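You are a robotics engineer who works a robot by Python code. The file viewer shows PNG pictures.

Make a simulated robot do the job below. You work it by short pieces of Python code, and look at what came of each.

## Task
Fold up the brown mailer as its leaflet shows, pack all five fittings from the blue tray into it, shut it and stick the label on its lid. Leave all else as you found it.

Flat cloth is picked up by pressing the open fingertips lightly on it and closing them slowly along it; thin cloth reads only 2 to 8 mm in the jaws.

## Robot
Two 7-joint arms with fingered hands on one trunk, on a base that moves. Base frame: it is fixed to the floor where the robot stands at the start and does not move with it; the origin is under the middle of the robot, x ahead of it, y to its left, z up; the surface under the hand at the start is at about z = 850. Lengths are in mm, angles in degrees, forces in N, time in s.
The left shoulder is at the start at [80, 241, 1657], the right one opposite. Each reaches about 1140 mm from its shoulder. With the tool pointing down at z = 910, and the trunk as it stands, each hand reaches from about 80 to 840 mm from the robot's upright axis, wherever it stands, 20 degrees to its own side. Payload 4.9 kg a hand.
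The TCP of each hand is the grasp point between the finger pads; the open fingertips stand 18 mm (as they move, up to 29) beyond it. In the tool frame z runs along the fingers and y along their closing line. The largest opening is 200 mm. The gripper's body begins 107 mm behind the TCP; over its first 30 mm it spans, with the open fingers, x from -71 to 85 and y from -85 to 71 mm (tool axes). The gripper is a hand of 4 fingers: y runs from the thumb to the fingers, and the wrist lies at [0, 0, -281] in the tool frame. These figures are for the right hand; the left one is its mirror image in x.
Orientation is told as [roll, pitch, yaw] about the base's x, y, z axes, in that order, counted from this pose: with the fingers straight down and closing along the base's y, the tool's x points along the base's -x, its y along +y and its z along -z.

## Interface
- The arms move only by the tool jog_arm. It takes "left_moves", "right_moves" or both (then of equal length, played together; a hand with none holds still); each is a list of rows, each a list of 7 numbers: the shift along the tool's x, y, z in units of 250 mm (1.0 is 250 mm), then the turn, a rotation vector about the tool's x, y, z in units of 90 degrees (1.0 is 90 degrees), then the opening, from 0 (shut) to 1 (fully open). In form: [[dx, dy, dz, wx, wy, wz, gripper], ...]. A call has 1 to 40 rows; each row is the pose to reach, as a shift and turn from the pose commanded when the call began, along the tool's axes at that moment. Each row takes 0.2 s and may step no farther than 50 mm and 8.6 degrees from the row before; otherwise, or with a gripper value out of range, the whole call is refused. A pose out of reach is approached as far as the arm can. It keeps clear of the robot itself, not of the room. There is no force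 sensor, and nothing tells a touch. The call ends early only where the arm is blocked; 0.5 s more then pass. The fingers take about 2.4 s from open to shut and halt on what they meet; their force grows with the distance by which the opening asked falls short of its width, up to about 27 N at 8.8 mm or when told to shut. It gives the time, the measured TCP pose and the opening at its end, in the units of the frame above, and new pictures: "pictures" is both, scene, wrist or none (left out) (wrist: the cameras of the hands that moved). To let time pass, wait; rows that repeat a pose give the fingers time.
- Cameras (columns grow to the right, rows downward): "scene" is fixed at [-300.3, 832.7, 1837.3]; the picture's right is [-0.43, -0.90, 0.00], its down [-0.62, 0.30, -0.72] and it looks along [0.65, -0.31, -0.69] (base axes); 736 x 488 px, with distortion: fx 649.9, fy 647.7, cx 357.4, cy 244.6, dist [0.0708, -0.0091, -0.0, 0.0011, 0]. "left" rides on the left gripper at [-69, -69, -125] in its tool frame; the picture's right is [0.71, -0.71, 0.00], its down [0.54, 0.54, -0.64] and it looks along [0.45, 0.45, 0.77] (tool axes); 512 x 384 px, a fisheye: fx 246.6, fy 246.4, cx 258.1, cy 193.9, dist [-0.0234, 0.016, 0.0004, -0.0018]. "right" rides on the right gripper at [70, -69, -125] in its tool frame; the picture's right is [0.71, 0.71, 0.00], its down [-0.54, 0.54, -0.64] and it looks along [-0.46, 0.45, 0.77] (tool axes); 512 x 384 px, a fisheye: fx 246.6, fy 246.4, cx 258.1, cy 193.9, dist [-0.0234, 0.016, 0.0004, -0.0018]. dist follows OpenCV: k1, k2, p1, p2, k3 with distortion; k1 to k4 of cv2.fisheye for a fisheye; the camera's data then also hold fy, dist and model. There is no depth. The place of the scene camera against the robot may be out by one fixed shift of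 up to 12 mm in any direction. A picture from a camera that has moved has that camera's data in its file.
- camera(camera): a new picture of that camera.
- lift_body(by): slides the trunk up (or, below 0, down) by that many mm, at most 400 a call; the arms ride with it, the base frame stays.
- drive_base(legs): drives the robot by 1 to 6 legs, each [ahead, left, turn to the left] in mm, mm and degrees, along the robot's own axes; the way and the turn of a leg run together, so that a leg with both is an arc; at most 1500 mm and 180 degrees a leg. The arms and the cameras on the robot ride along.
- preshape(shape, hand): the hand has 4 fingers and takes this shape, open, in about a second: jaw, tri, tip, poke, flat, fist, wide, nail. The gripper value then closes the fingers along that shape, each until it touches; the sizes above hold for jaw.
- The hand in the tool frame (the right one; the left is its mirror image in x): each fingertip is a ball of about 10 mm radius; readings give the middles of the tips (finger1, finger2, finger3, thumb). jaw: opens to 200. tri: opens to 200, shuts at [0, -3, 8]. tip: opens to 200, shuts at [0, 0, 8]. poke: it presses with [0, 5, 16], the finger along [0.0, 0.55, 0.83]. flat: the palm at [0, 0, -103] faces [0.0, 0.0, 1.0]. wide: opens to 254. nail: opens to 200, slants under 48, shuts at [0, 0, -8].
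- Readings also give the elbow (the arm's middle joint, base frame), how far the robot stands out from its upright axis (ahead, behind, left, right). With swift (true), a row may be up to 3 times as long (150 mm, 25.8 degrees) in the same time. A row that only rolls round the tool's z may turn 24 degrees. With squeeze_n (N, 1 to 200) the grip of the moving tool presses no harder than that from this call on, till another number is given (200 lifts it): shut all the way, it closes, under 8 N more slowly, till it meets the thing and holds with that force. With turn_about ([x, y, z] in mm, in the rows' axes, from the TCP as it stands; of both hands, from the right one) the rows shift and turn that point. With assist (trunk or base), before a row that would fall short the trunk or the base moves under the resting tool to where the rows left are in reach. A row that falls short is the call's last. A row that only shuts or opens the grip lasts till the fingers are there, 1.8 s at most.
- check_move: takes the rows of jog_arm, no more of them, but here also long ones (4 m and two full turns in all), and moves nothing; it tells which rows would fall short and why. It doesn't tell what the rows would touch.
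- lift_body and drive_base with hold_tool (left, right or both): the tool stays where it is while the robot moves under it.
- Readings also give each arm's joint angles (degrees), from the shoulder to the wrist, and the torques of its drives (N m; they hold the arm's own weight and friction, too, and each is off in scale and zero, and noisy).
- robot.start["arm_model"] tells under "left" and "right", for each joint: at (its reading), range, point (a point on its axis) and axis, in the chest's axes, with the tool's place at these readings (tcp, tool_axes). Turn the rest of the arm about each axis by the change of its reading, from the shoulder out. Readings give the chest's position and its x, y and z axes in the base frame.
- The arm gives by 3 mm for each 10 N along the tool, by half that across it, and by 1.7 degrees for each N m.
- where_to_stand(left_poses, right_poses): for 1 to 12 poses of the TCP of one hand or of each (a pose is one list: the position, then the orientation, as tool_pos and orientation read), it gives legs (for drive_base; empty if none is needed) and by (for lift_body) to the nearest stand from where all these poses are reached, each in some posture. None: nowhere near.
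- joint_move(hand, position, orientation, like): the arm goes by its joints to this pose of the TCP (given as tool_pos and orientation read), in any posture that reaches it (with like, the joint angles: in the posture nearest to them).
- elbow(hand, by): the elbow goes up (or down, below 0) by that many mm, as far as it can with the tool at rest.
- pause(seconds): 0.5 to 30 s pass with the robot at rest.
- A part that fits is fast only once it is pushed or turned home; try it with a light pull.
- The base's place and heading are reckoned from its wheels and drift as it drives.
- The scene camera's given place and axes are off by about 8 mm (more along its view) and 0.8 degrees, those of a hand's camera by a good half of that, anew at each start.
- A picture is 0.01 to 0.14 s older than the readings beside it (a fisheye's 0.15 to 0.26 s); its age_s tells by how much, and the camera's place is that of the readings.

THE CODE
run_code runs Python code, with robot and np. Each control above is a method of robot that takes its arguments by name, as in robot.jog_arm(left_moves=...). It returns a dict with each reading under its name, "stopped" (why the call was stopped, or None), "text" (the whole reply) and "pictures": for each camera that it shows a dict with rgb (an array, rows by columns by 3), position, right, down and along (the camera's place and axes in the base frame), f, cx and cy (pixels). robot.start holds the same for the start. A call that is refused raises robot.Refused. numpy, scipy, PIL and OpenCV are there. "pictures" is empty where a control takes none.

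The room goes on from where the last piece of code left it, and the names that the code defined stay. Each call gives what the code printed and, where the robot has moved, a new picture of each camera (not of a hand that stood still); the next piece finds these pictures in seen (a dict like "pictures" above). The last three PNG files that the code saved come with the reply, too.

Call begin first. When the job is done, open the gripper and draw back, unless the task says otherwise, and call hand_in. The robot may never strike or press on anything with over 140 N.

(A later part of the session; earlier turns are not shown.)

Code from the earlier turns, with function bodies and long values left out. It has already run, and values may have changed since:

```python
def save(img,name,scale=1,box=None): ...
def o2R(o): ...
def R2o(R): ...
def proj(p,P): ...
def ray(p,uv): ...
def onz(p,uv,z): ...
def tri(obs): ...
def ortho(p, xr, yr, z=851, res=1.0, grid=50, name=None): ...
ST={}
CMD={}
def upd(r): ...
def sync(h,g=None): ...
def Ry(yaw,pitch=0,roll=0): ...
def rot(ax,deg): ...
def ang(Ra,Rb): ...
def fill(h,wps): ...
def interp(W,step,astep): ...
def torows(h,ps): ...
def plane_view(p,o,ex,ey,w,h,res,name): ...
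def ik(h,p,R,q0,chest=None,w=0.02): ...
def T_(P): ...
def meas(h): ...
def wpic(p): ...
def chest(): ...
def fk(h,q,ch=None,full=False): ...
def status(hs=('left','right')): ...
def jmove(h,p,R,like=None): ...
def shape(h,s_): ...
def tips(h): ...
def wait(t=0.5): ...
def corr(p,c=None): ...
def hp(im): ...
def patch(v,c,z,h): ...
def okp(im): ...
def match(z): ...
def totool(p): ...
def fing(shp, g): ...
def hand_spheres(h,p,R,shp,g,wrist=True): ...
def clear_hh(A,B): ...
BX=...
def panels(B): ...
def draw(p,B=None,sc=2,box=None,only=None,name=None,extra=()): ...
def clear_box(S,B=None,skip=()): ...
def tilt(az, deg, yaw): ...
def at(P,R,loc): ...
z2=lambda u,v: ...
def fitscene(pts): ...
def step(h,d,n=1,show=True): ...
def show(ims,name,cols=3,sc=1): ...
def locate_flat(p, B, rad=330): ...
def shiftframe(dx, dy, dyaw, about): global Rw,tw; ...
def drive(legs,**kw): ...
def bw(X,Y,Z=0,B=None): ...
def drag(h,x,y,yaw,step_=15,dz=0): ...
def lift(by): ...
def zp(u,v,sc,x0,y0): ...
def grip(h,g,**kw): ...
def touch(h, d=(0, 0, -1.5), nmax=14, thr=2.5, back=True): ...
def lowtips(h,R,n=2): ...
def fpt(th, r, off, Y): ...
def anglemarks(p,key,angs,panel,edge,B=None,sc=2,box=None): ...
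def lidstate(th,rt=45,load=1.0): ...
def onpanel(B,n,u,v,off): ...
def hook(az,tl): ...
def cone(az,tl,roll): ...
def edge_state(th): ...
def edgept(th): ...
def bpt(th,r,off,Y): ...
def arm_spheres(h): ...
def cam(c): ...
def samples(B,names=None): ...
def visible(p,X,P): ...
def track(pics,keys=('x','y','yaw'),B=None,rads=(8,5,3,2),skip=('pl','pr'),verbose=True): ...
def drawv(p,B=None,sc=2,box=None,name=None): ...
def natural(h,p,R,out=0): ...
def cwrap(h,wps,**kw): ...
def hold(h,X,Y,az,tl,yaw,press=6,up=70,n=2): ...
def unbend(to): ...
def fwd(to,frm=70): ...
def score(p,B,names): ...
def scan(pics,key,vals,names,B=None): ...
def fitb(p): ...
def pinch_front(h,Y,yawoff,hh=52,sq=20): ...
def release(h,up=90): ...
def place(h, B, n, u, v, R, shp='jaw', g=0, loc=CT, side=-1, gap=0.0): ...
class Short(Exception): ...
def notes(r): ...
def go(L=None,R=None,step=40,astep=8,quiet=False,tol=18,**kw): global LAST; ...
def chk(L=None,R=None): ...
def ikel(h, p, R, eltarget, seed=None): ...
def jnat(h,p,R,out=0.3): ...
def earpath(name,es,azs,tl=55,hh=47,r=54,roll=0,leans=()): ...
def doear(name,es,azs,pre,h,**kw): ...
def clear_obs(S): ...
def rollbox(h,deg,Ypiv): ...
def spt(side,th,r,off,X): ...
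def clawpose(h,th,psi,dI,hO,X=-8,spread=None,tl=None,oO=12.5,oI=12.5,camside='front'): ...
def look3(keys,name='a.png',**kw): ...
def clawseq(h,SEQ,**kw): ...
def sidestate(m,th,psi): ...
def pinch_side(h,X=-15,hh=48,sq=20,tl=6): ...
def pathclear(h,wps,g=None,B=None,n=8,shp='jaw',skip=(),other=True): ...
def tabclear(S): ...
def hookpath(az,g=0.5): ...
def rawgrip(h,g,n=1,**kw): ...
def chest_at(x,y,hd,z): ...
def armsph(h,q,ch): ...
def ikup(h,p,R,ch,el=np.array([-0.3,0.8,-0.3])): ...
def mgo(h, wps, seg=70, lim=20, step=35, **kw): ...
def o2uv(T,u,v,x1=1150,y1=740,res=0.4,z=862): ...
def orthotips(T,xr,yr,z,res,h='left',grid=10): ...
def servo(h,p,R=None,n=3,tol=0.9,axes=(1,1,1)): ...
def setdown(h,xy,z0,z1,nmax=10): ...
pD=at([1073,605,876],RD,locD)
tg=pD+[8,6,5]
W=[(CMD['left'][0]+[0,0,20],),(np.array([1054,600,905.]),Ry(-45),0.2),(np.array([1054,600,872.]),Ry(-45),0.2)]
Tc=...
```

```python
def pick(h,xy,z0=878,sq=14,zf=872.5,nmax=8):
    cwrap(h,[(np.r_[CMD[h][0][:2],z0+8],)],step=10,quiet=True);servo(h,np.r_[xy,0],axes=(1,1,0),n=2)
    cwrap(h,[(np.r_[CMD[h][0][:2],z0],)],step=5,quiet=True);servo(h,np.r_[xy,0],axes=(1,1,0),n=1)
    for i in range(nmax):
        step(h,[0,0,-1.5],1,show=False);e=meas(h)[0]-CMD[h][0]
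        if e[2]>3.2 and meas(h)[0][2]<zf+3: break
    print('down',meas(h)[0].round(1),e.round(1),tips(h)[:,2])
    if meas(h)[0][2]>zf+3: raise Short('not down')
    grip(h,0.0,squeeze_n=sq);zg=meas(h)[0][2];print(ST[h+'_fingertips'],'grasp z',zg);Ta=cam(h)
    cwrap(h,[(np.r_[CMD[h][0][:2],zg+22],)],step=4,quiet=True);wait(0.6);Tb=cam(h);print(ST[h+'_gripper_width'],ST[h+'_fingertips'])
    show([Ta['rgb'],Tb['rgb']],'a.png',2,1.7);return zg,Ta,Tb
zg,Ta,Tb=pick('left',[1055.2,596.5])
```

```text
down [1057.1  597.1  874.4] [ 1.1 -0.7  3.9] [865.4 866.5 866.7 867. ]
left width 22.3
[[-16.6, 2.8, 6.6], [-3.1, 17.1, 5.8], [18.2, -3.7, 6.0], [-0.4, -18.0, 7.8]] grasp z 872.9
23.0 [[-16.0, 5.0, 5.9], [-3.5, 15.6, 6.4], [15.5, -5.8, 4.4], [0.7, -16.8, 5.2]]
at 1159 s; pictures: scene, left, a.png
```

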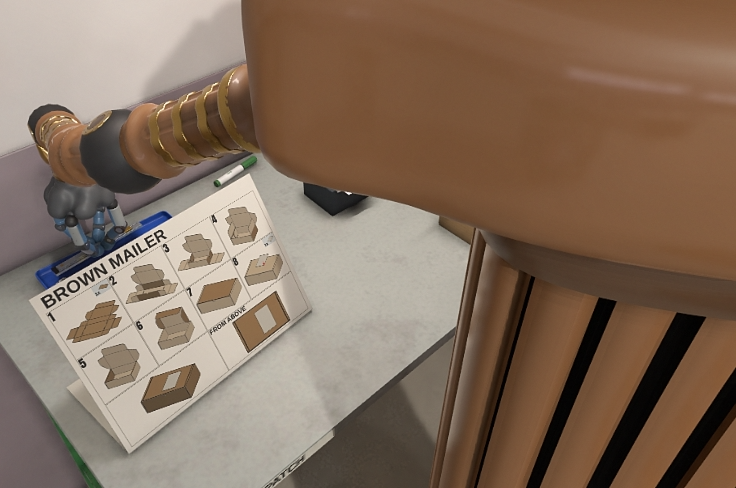

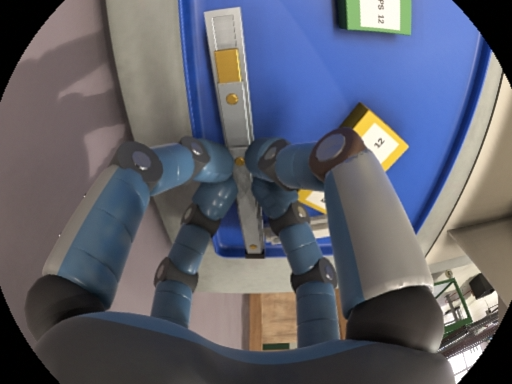

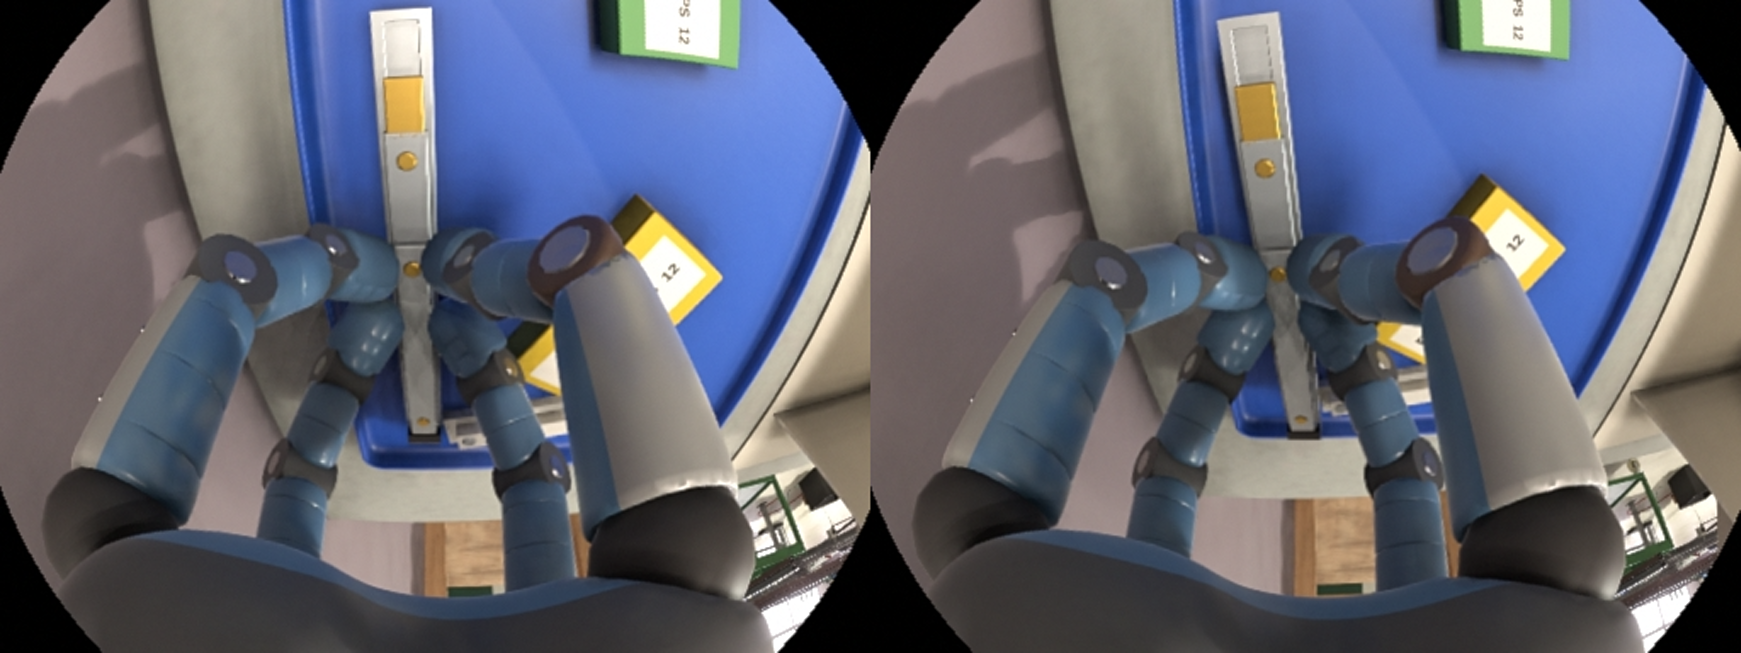

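```python
p,R=meas('left');dz=p[2]-zg
e1=onz(Tb,zp(1249-870,15,1.7,0,0),858+dz);e2=onz(Tb,zp(1304-870,437,1.7,0,0),864+dz)
cen=(e1+e2)/2;azs=np.degrees(np.arctan2(*(e2-e1)[[1,0]]));loc=R.T@(cen-p);print(loc.round(1),azs,np.linalg.norm(e1-e2))
RP=Ry(R2o(R)[2]+(90+BX['yaw']-azs));pB=bw(-10,0,0)-RP@loc
def tobox(pB,RP,z=990,st=18):
    p=CMD['left'][0]
    W=[(np.array([min(p[0],1000),min(p[1],560),z-10]),),(np.array([935,200,z]),RP),(np.array([545,190,z]),RP),(np.array([535,pB[1],z]),RP),(np.r_[pB[:2],z-30],RP)]
    if not chk(L=W): raise Short('reach')
    mgo('left',W,step=st,seg=100,lim=12);wait(0.7);Tc=cam('left');show([drawv(Tc,sc=2)],'a.png',1);return Tc
Tc=tobox(pB,RP)
```

```text
[-2.2 -2.3 11.9] 94.09189499870449 195.68375854018376
every row is in reach
left pos [ 552.  -147.1  959.7] ori [  0.1   0.2 -48.9] w 0.0 err [ 0.2 -0.7 -0.3] aerr 0.2 J [ 25  46 -77  78  45 -91 141] elb [ 596.  269. 1262.]
min clearance 43
at 1185 s; pictures: scene, left, a.png
```

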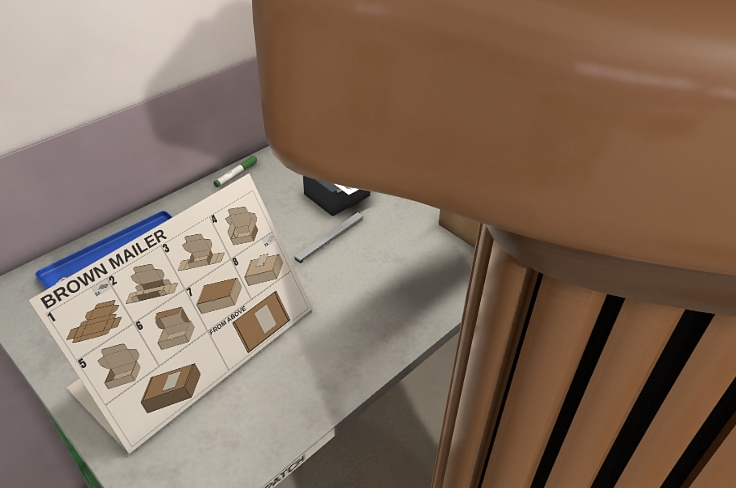

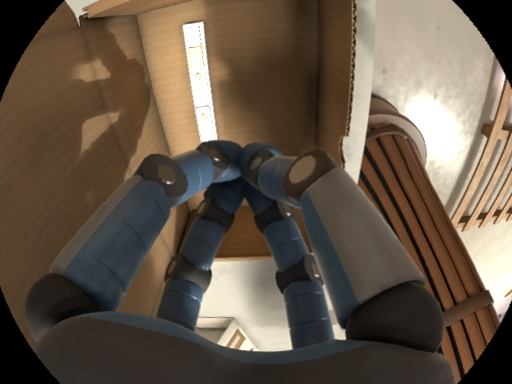

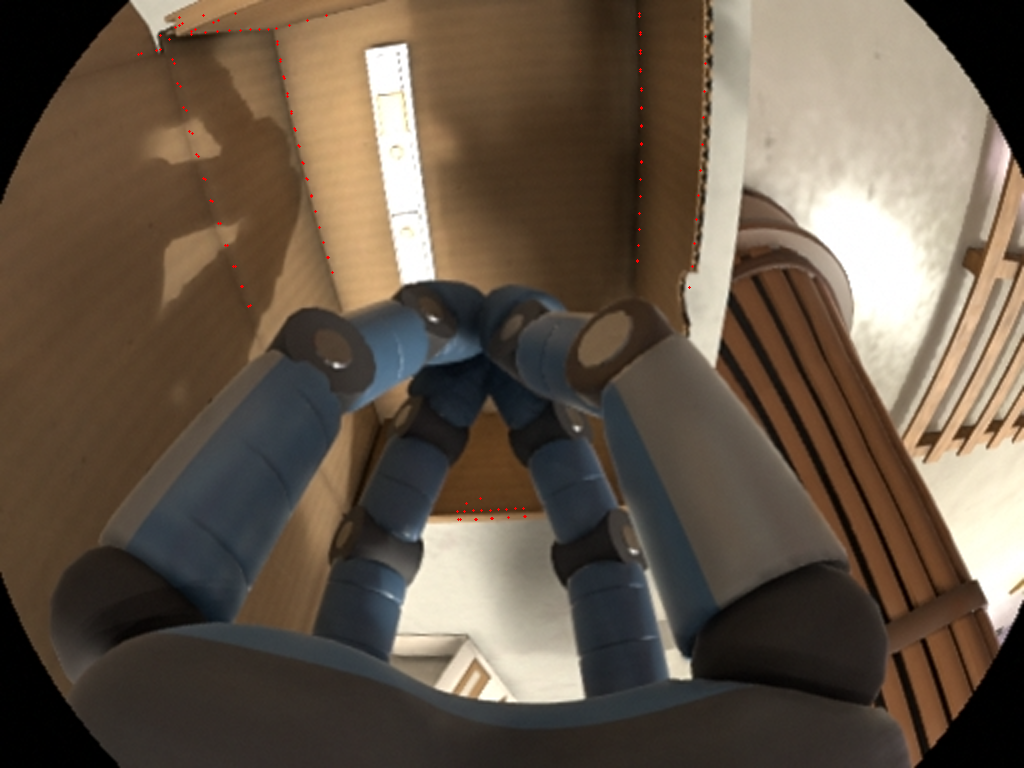

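```python
grip('left',0.6,squeeze_n=200) if False else None
sc=cam('scene');print(onz(sc,(297,259),858).round(),onz(sc,(360,215),858).round())
W=[(np.array([535,-135,1010.]),Ry(-45),0.0),(np.array([540,150,1020.]),Ry(-45),0.0),(np.array([740,190,1020.]),Ry(-45),0.6)]
if chk(L=W):
    mgo('left',W,seg=110,squeeze_n=200);grip('left',0.6);wait(0.6);T7=cam('left')
    show([T7['rgb']],'b.png',1,2);show([ortho(T7,(680,960),(20,400),z=858,res=0.35,grid=20)],'a.png',1)
```

```text
[780. 293. 858.] [790.  93. 858.]
every row is in reach
left pos [ 737.5  186.9 1021.8] ori [  0.    0.  -45.1] w 119.4 err [-2.5 -3.1  1.8] aerr 0.1 J [ 83  49 -96 110  49 -99 124] elb [ 634.  591. 1267.]
min clearance 84
left width 119.4
at 1194 s; pictures: scene, left, b.png, a.png
```

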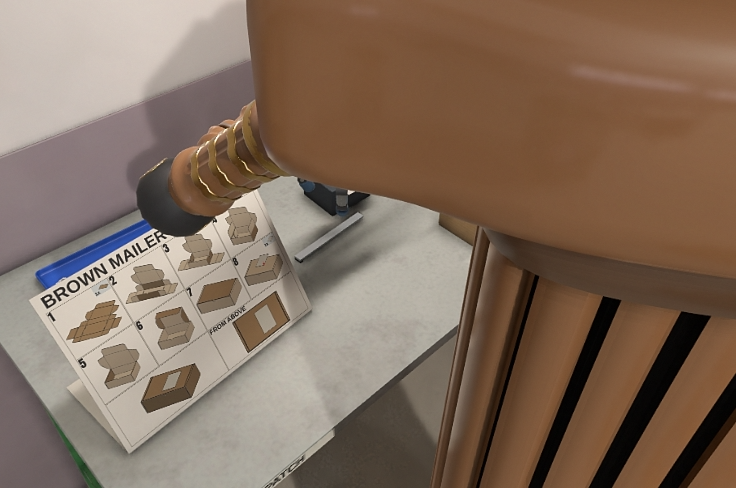

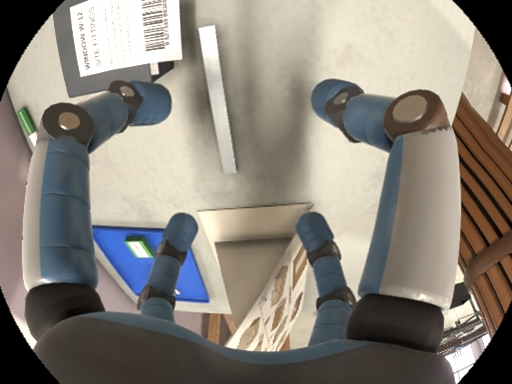

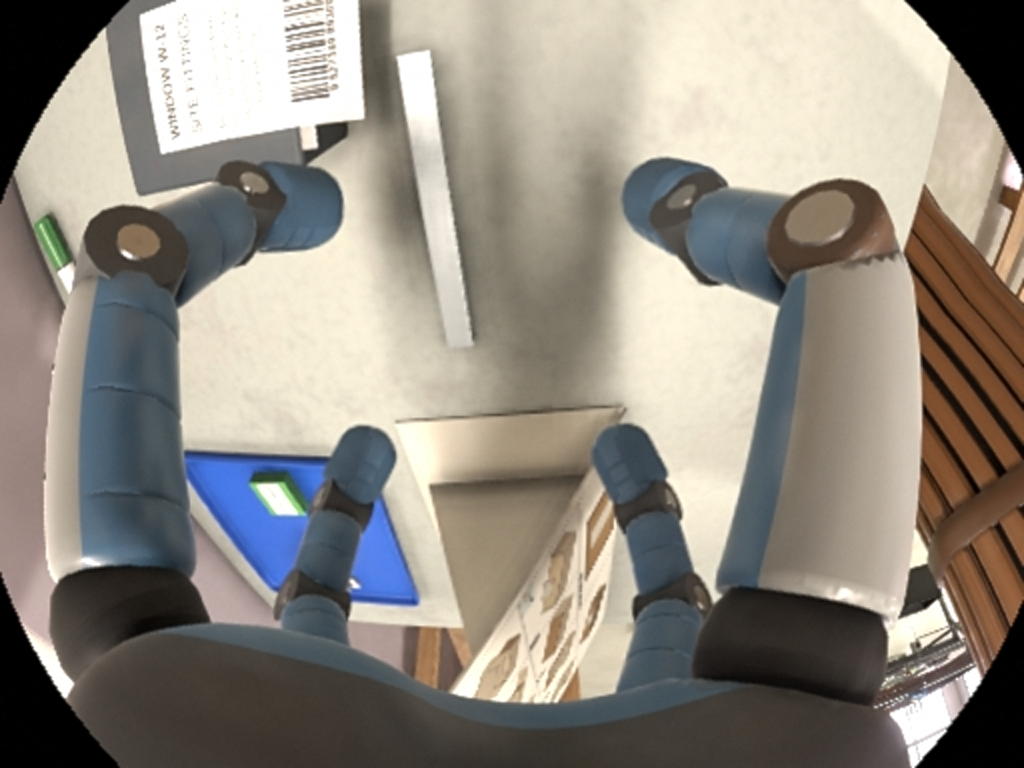

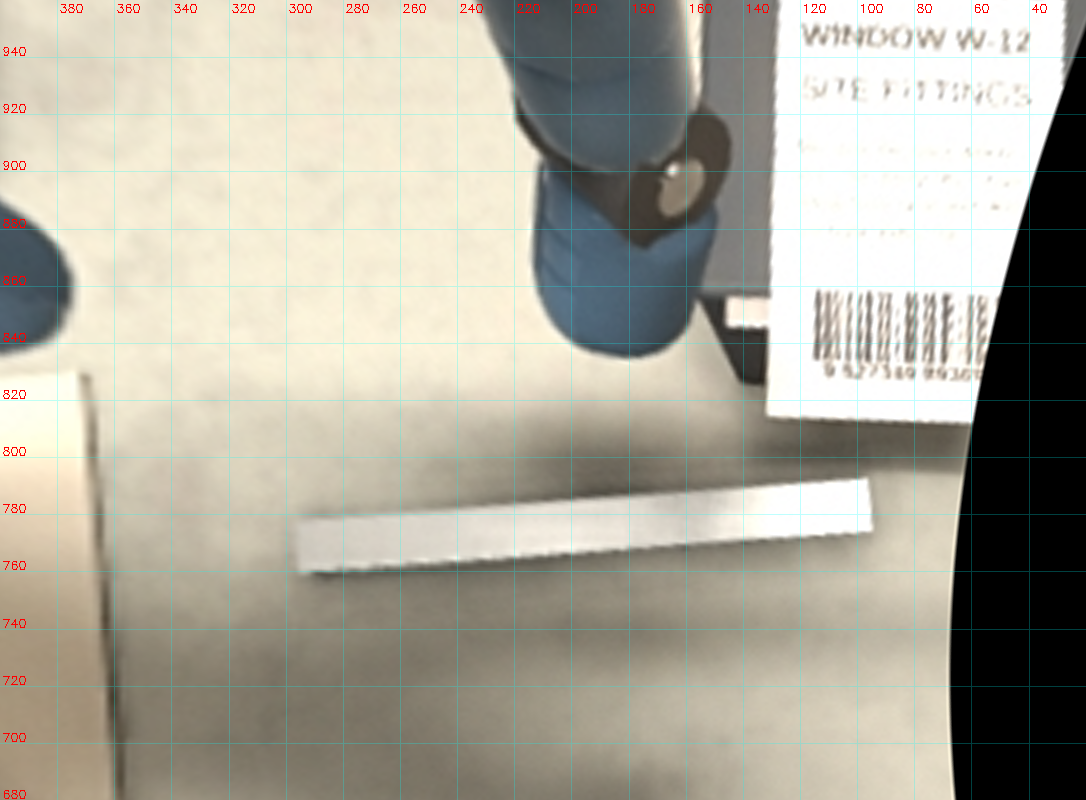

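```python
RG=Ry(-45+4.1)
W=[(np.array([770,202,960.]),RG,0.22),(np.array([775,202,905.]),RG,0.22)]
pathclear('left',W+[(np.array([775,202,869.]),RG,0.22)])
mgo('left',W,lim=5,step=20);grip('left',0.22);print(servo('left',[775,202,905]));wait(0.6);Tc=cam('left')
show([Tc['rgb']],'b.png',1,2);show([orthotips(Tc,(730,840),(80,320),861,0.2)],'a.png',1)
```

```text
[770. 202. 960.] {} other 563 zmin 942 obs 55
[775. 202. 905.] {} other 614 zmin 887 obs 20
[775. 202. 869.] {} other 622 zmin 851 obs 8
left pos [774.1 203.1 904.5] ori [ -0.    0.4 -40.9] w 44.4 err [-0.9  1.1 -0.5] aerr 0.4 J [  84   45 -100   95   44  -87  119] elb [ 609.  582. 1243.]
min clearance 21
left width 44.4
[775.02755203 201.69119389 905.6       ]
at 1198 s; pictures: scene, left, b.png, a.png
```

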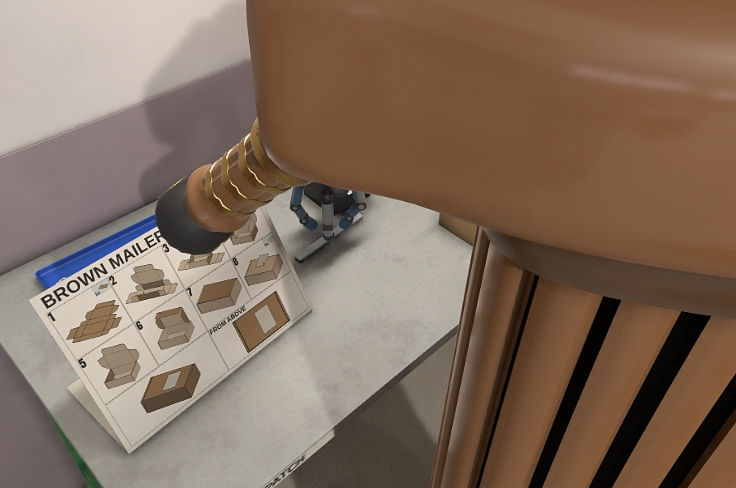

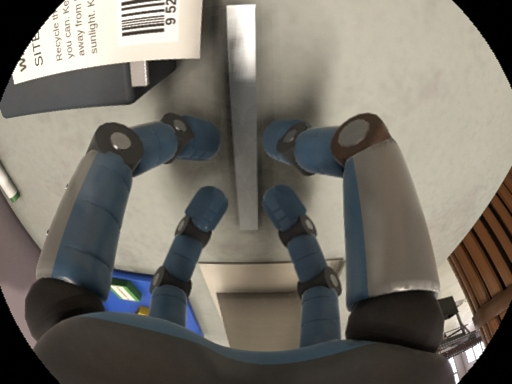

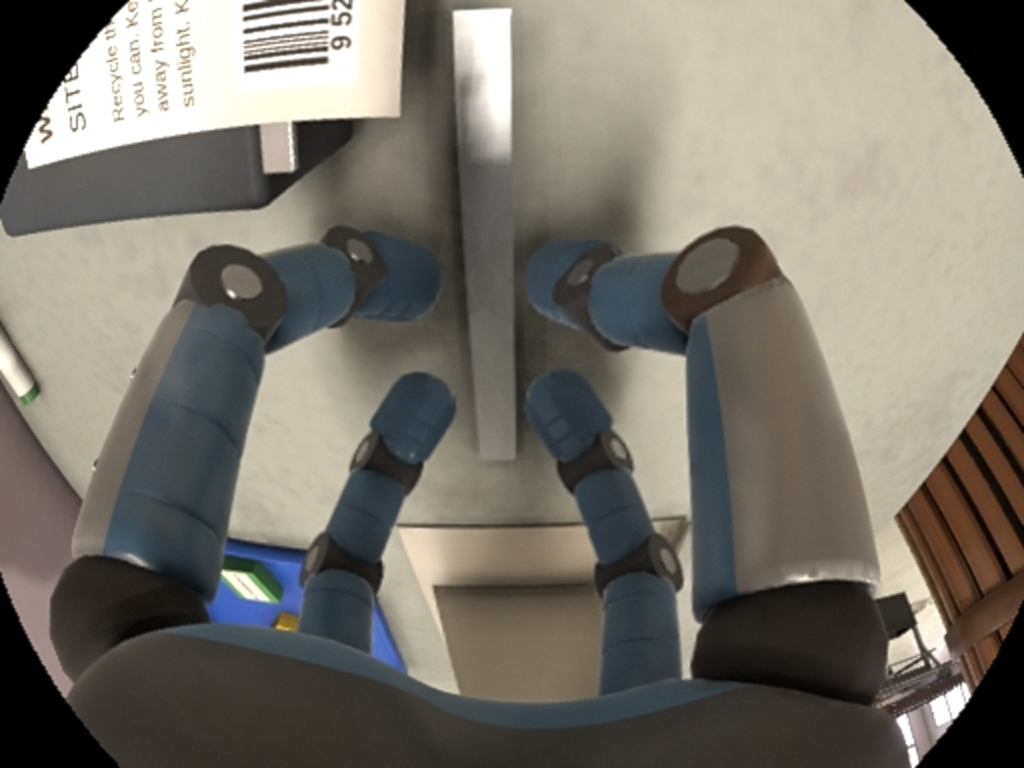

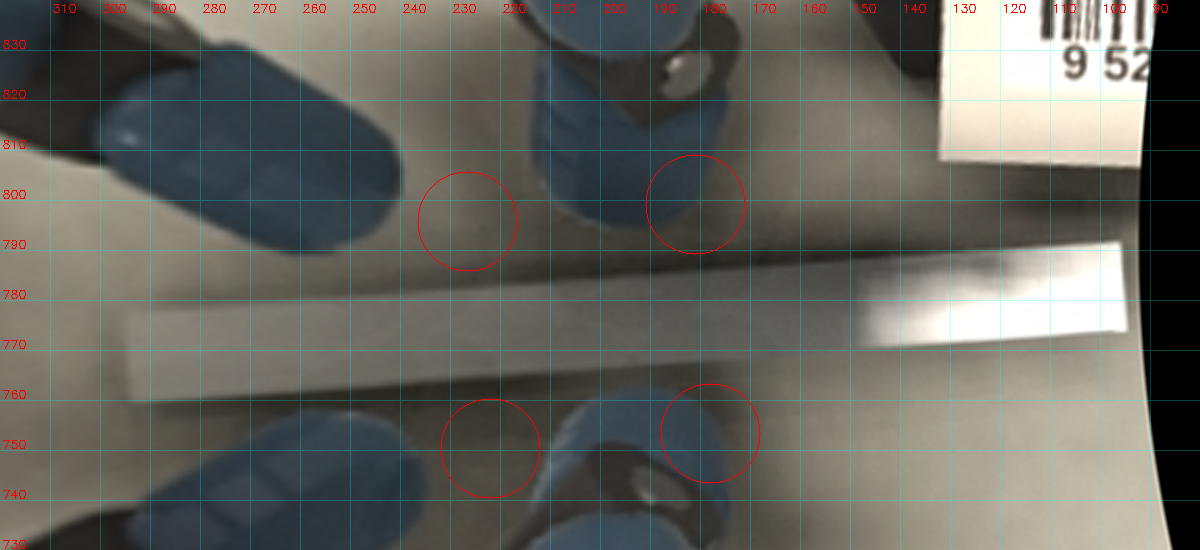

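```python
def pick(h,xy,z0=878,sq=14,zf=872.5,nmax=12,er=6.0,up=14,tw_=4):
    cwrap(h,[(np.r_[CMD[h][0][:2],z0+8],)],step=10,quiet=True);servo(h,np.r_[xy,0],axes=(1,1,0),n=2)
    cwrap(h,[(np.r_[CMD[h][0][:2],z0],)],step=5,quiet=True);servo(h,np.r_[xy,0],axes=(1,1,0),n=1)
    for i in range(nmax):
        step(h,[0,0,-1.5],1,show=False);e=meas(h)[0]-CMD[h][0]
        if e[2]>er: break
    print('down',meas(h)[0].round(1),e.round(1),tips(h)[:,2])
    if meas(h)[0][2]>zf+3: raise Short('not down')
    grip(h,0.0,squeeze_n=sq);zg=meas(h)[0][2];print(ST[h+'_fingertips'],'grasp z',zg,tips(h)[:,2])
    cwrap(h,[(np.r_[CMD[h][0][:2],zg+up],)],step=4,quiet=True);wait(0.6);Ta=cam(h);print(ST[h+'_gripper_width'],ST[h+'_fingertips'])
    wait(tw_);Tb=cam(h);print(ST[h+'_gripper_width'],ST[h+'_fingertips'])
    show([Ta['rgb'],Tb['rgb']],'a.png',2,1.7);return zg,Ta,Tb
zg,Ta,Tb=pick('left',[775.4,201],z0=874,zf=869,tw_=8)
```

```text
down [775.6 201.  870.1] [0.6 2.3 6.6] [861.9 862.  861.5 862.8]
left width 29.5
[[-19.8, 4.3, 6.3], [-2.9, 19.2, 5.1], [17.8, -3.7, 4.9], [-1.0, -21.4, 6.0]] grasp z 867.5 [861.1 862.3 862.7 861.6]
28.0 [[-15.6, 3.3, 3.6], [-1.9, 16.6, 3.8], [17.6, -4.5, 4.8], [0.0, -17.5, 5.1]]
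28.0 [[-15.6, 3.3, 3.6], [-1.9, 16.6, 3.8], [17.6, -4.5, 4.8], [0.0, -17.5, 5.1]]
at 1216 s; pictures: scene, left, a.png
```

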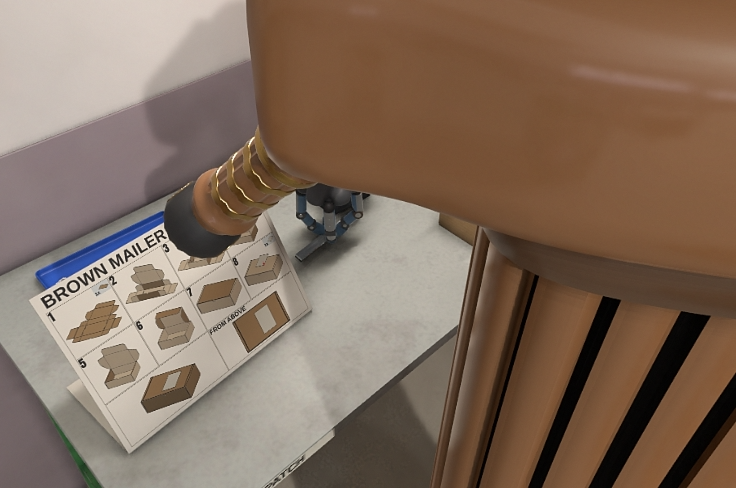

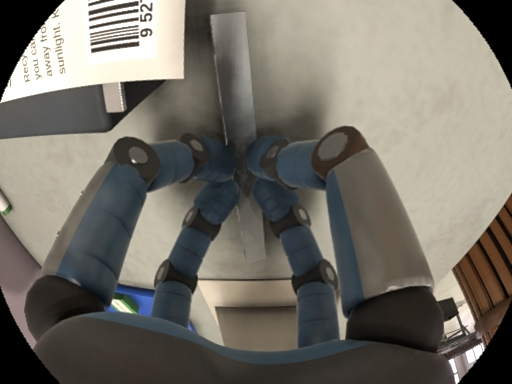

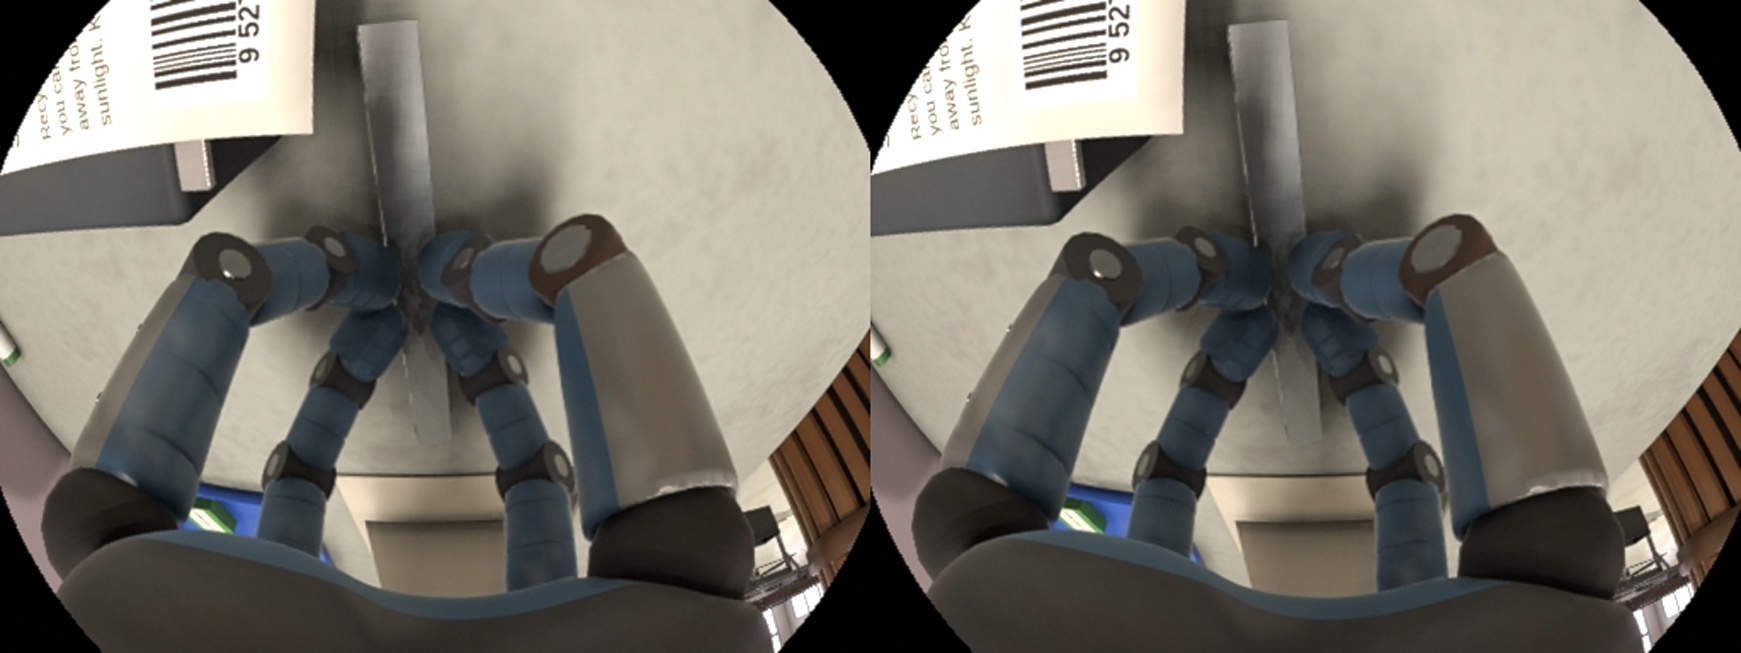

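```python
print(meas('left')[0],tips('left'),Tb['position'])
for z in (861,866,871,876):
    a=[onz(Tb,zp(u,v,1.7,0,0),z) for u,v in ((358,26),(416,20),(415,444),(451,440))]
    print(z,[x[:2].round(1).tolist() for x in a],'w',np.linalg.norm(a[0]-a[1]).round(1),np.linalg.norm(a[2]-a[3]).round(1),'len',np.linalg.norm((a[0]+a[1]-a[2]-a[3])/2).round(1))
sc=cam('scene');show([sc['rgb'][190:290,270:400]],'a.png',1,8);show([Tb['rgb'][110:230,180:320]],'b.png',1,7)
```

```text
[774.49832657 198.08011089 882.9       ] [[788.4 190.4 879.2]
 [786.8 209.4 879. ]
 [758.2 206.2 878.2]
 [763.  184.9 877.9]] [ 771.38468398  104.74956089 1003.3863306 ]
861 [[795.7, 101.9], [777.5, 99.8], [770.8, 318.2], [749.4, 312.7]] w 18.4 22.1 len 216.2
866 [[794.9, 102.0], [777.2, 99.9], [770.8, 310.7], [750.2, 305.4]] w 17.7 21.3 len 208.6
871 [[794.0, 102.1], [777.0, 100.1], [770.8, 303.2], [750.9, 298.1]] w 17.1 20.5 len 201.1
876 [[793.2, 102.2], [776.8, 100.3], [770.9, 295.7], [751.7, 290.8]] w 16.5 19.8 len 193.5
at 1216 s; pictures: a.png, b.png
```

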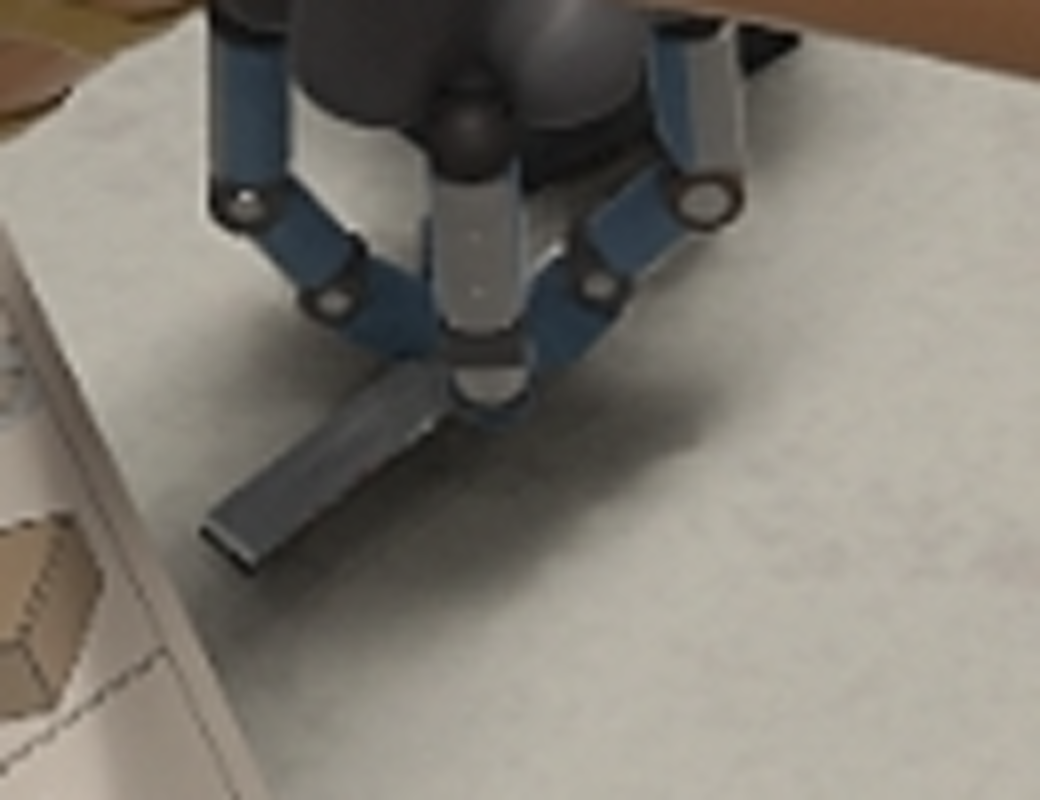

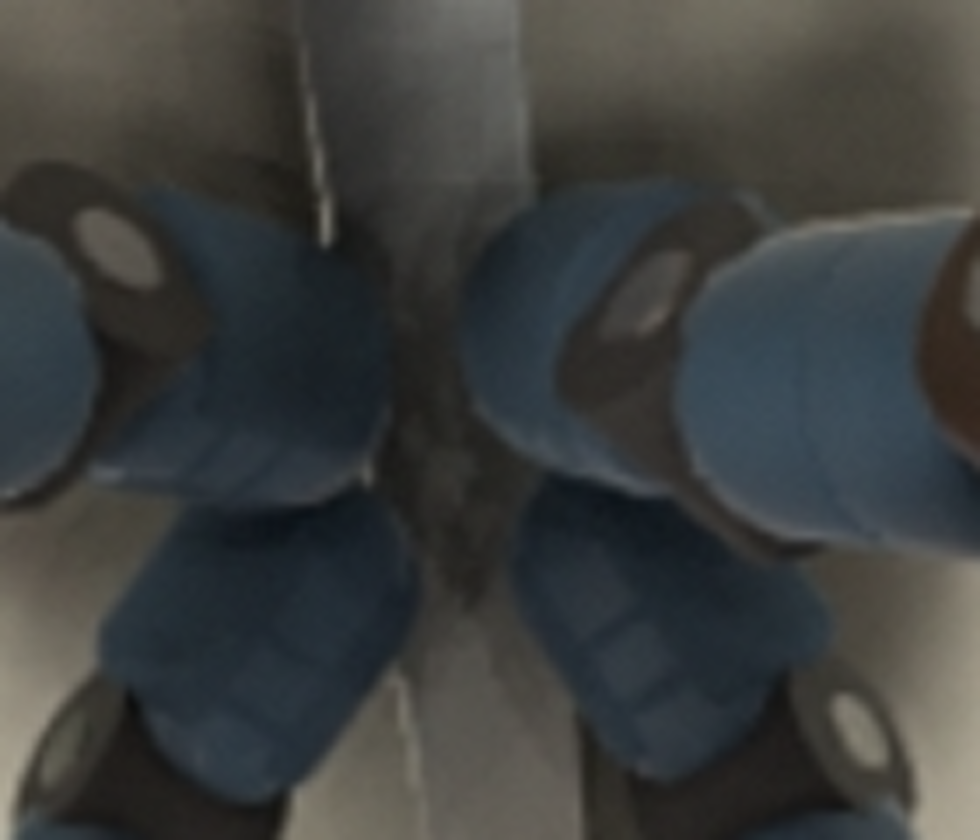

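```python
cwrap('left',[(CMD['left'][0]+[-25,0,0],)],step=5,quiet=True)
for i in range(12):
    step('left',[0,0,-1.5],1,False);e=meas('left')[0]-CMD['left'][0]
    if e[2]>3.5: break
print(meas('left')[0],e,ST['left_fingertips'])
grip('left',0.24,squeeze_n=200)
cwrap('left',[(np.r_[CMD['left'][0][:2],900],)],step=8,quiet=True);wait(0.6);Tc=cam('left')
show([Tc['rgb']],'b.png',1,2);show([orthotips(Tc,(700,810),(80,320),860,0.2)],'a.png',1)
```

```text
[750.47953989 199.49003514 874.6       ] [0.49107831 0.79744563 3.6       ] [[-15.9, 4.1, 3.8], [-3.2, 15.3, 3.6], [17.6, -4.5, 4.8], [0.0, -17.5, 5.1]]
left width 47.8
at 1224 s; pictures: scene, left, b.png, a.png
```

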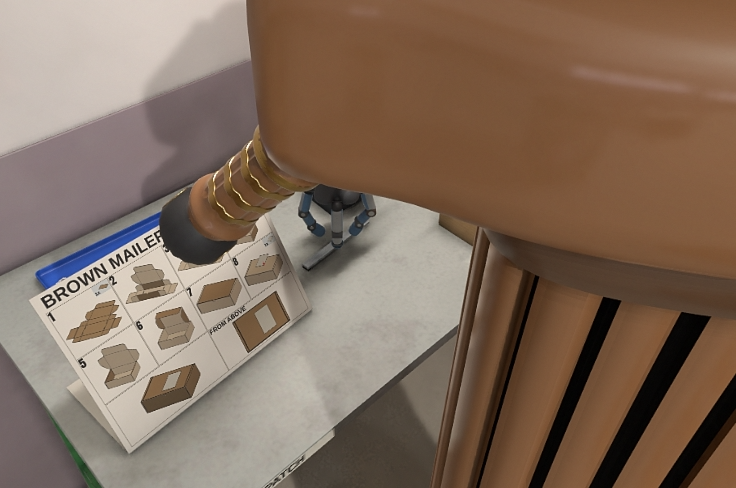

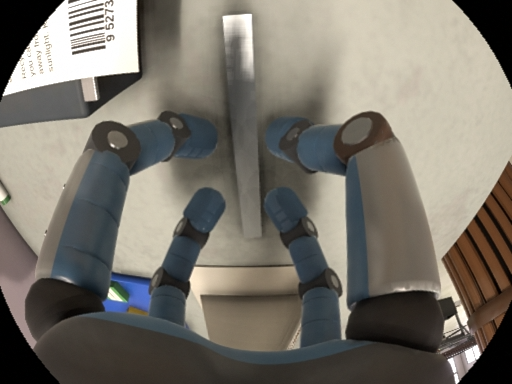

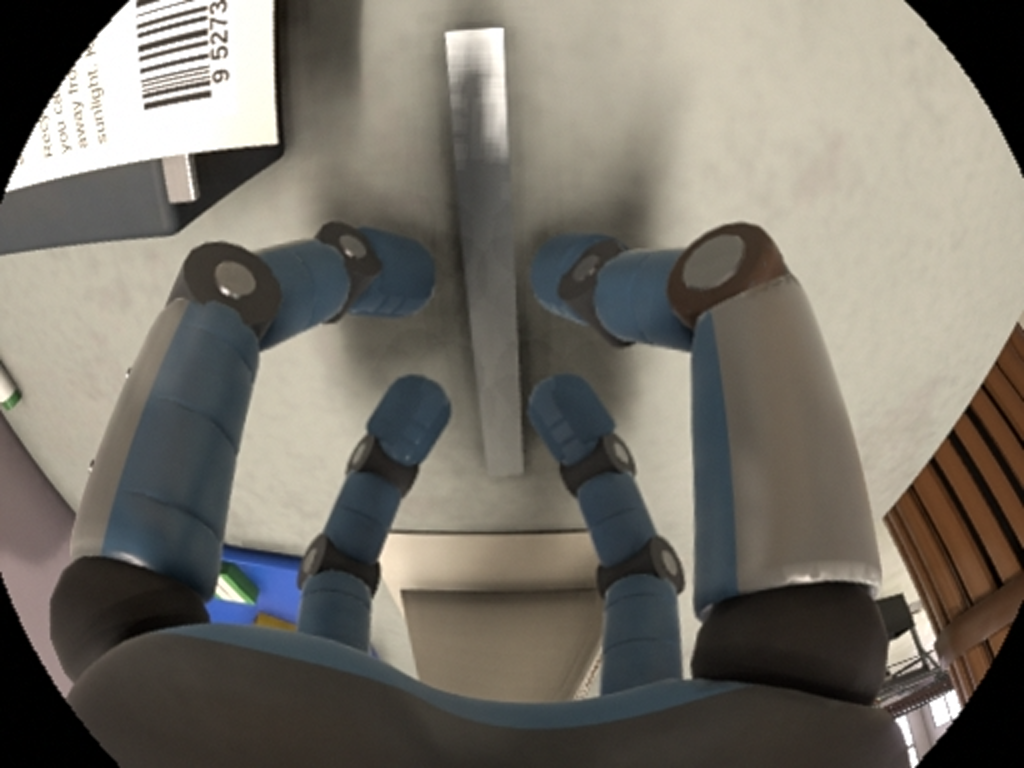

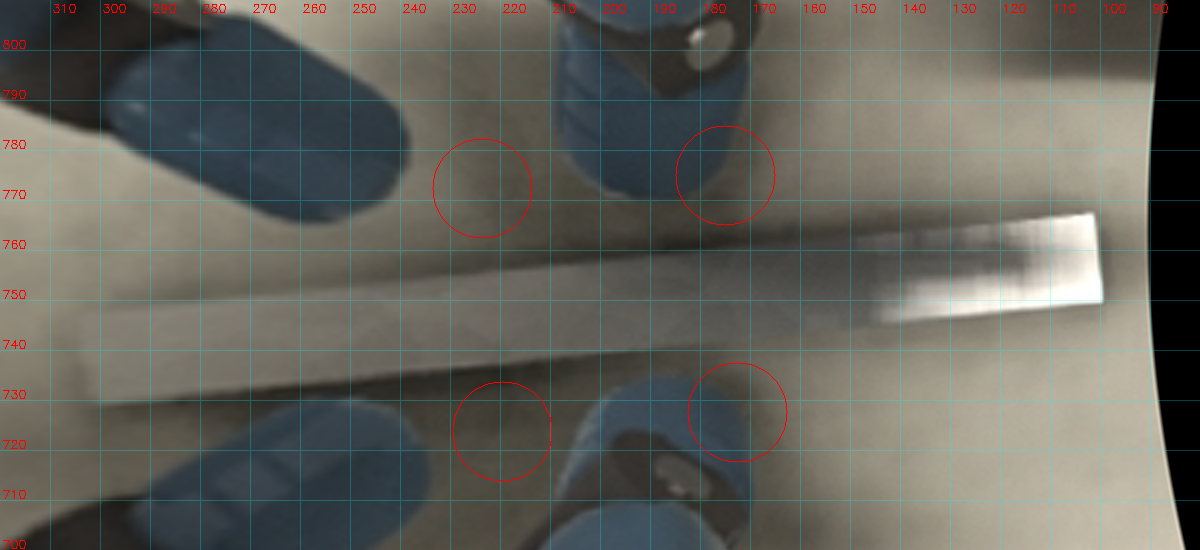

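```python
RG=Ry(-45+5.0)
cwrap('left',[(np.array([748,206,895.]),RG,0.22)],step=8,quiet=True);grip('left',0.22)
zg,Ta,Tb=pick('left',[748.1,206],z0=874,zf=869,tw_=2,sq=5,er=3.5)
print(meas('left')[0],tips('left'))
```

```text
left width 43.8
down [750.5 207.1 868.7] [ 0.9 -0.5  3.7] [860.1 861.  860.6 859.9]
left width 31.5
[[-24.0, 0.8, 7.7], [-0.8, 23.3, 7.7], [23.0, -0.5, 6.1], [0.0, -22.7, 7.2]] grasp z 868.9 [861.2 861.  862.8 861.9]
30.7 [[-24.0, 0.8, 7.7], [-0.8, 23.3, 7.7], [23.0, 0.2, 7.4], [0.0, -22.7, 7.2]]
30.6 [[-24.0, 0.8, 7.7], [-0.8, 23.3, 7.7], [23.4, 0.1, 7.7], [0.0, -22.7, 7.2]]
[749.38567143 206.87809658 881.4       ] [[768.2 192.  873.6]
 [765.  224.2 873.7]
 [731.6 222.1 873.8]
 [734.7 189.6 874.2]]
at 1238 s; pictures: scene, left, a.png
```

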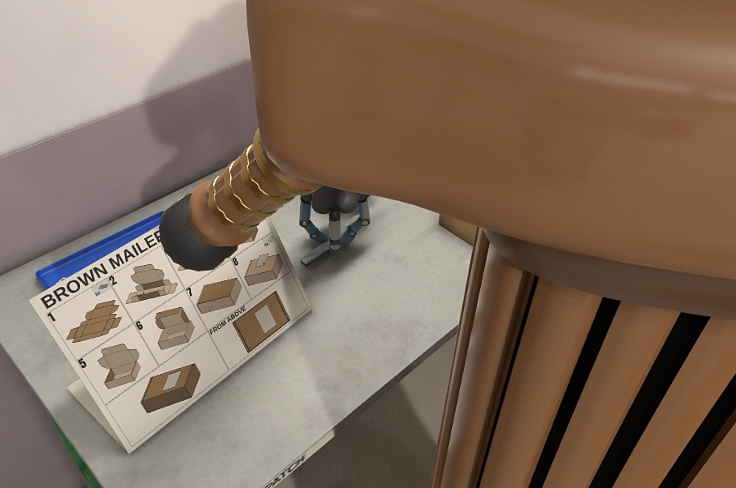

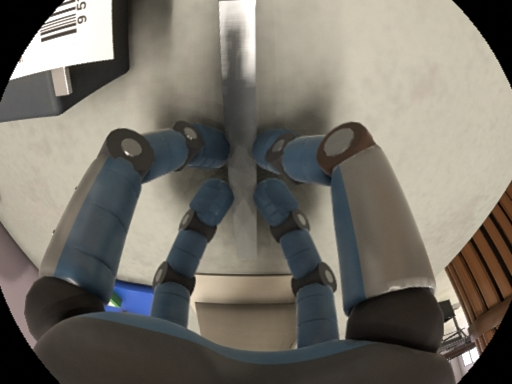

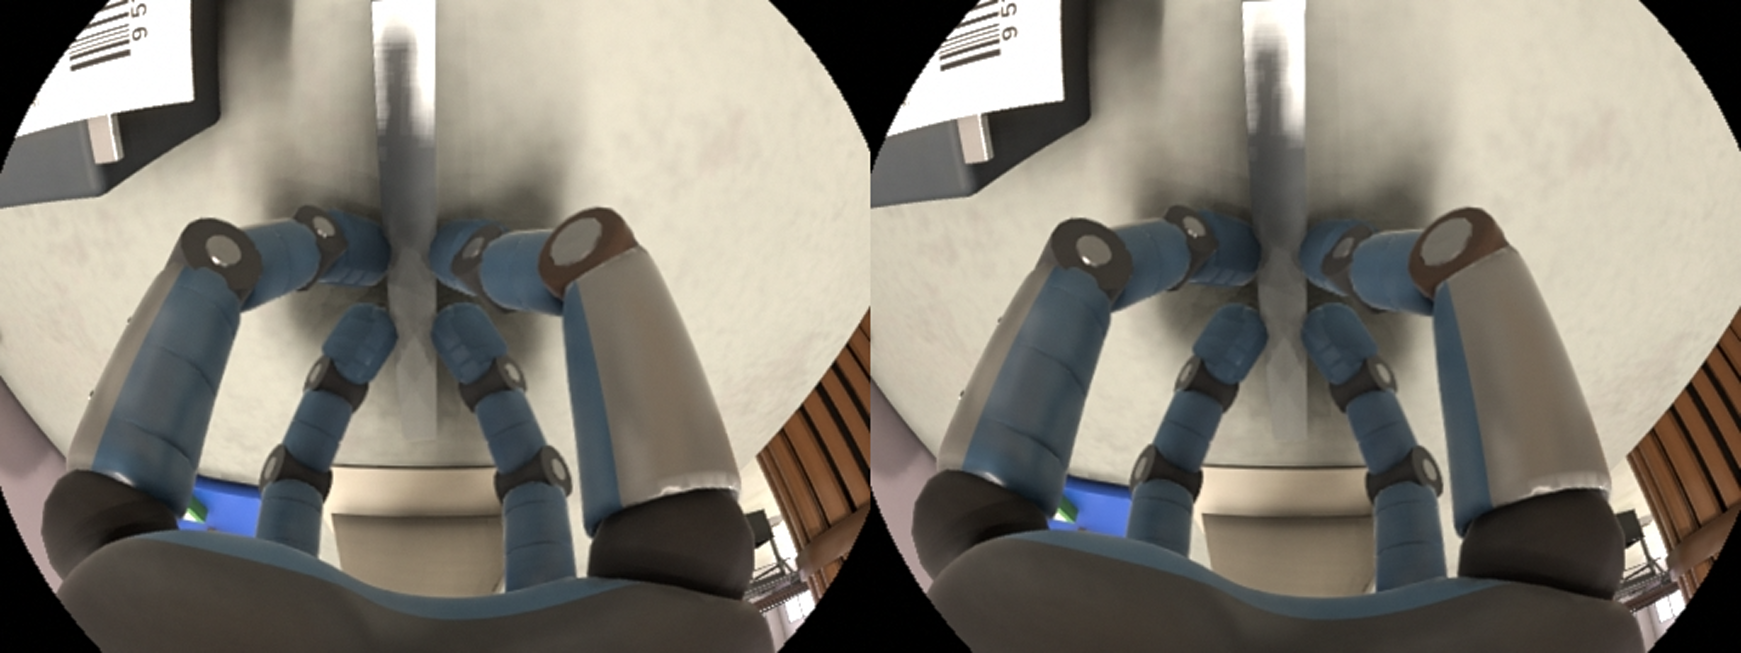

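```python
p,R=meas('left');dz=p[2]-zg
e2=onz(Tb,zp(420,440,1.7,0,0),861+dz);e1=onz(Tb,zp(404,2,1.7,0,0),861+dz);print(e1.round(1),e2.round(1))
u=(e2-e1)/np.linalg.norm(e2-e1);cen=e2-u*100;azs=np.degrees(np.arctan2(u[1],u[0]));loc=R.T@(cen-p);print(loc.round(1),azs)
RP=Ry(R2o(R)[2]+(90+BX['yaw']-azs));pB=bw(-10,0,0)-RP@loc;print(pB)
W=[(np.array([550,200,886.]),RP)]
pathclear('left',W+[(np.array([545,190,965.]),RP),(np.array([540,pB[1],965.]),RP)])
if chk(L=W):
    cwrap('left',W,step=12);print(clear_obs(arm_spheres('left')));wait(0.5);Tc=cam('left');print(ST['left_gripper_width'],ST['left_fingertips'])
    show([Tb['rgb'],Tc['rgb']],'a.png',2,1.7)
```

```text
[757.  102.5 873.5] [741.4 304.6 873.5]
[-1.1 -1.7  7.9] 94.41703634482097
[ 551.91136992 -147.55206621  859.39619711]
[550. 200. 886.] {} other 431 zmin 865 obs 54
[545. 190. 965.] {} other 414 zmin 878 obs 151
[ 540. -148.  965.] {'pl': 14.4, 'il': 17.0, 'sl': 17.5, 'efl': 21.7} other 299 zmin 947 obs 215
every row is in reach
left pos [551.4 200.7 887.7] ori [  0.3   0.1 -44. ] w 0.0 err [1.4 0.7 1.7] aerr 0.4 J [  94   41 -127  116   32  -89  139] elb [ 553.  614. 1212.]
{'leaflet': 147, 'disp': 203, 'stand': 182, 'wall': 518}
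0.0 [[-10.7, -0.2, 10.0], [-0.6, 10.7, 9.9], [11.2, 0.1, 10.1], [-0.1, -10.5, 10.3]]
at 1242 s; pictures: scene, left, a.png
```

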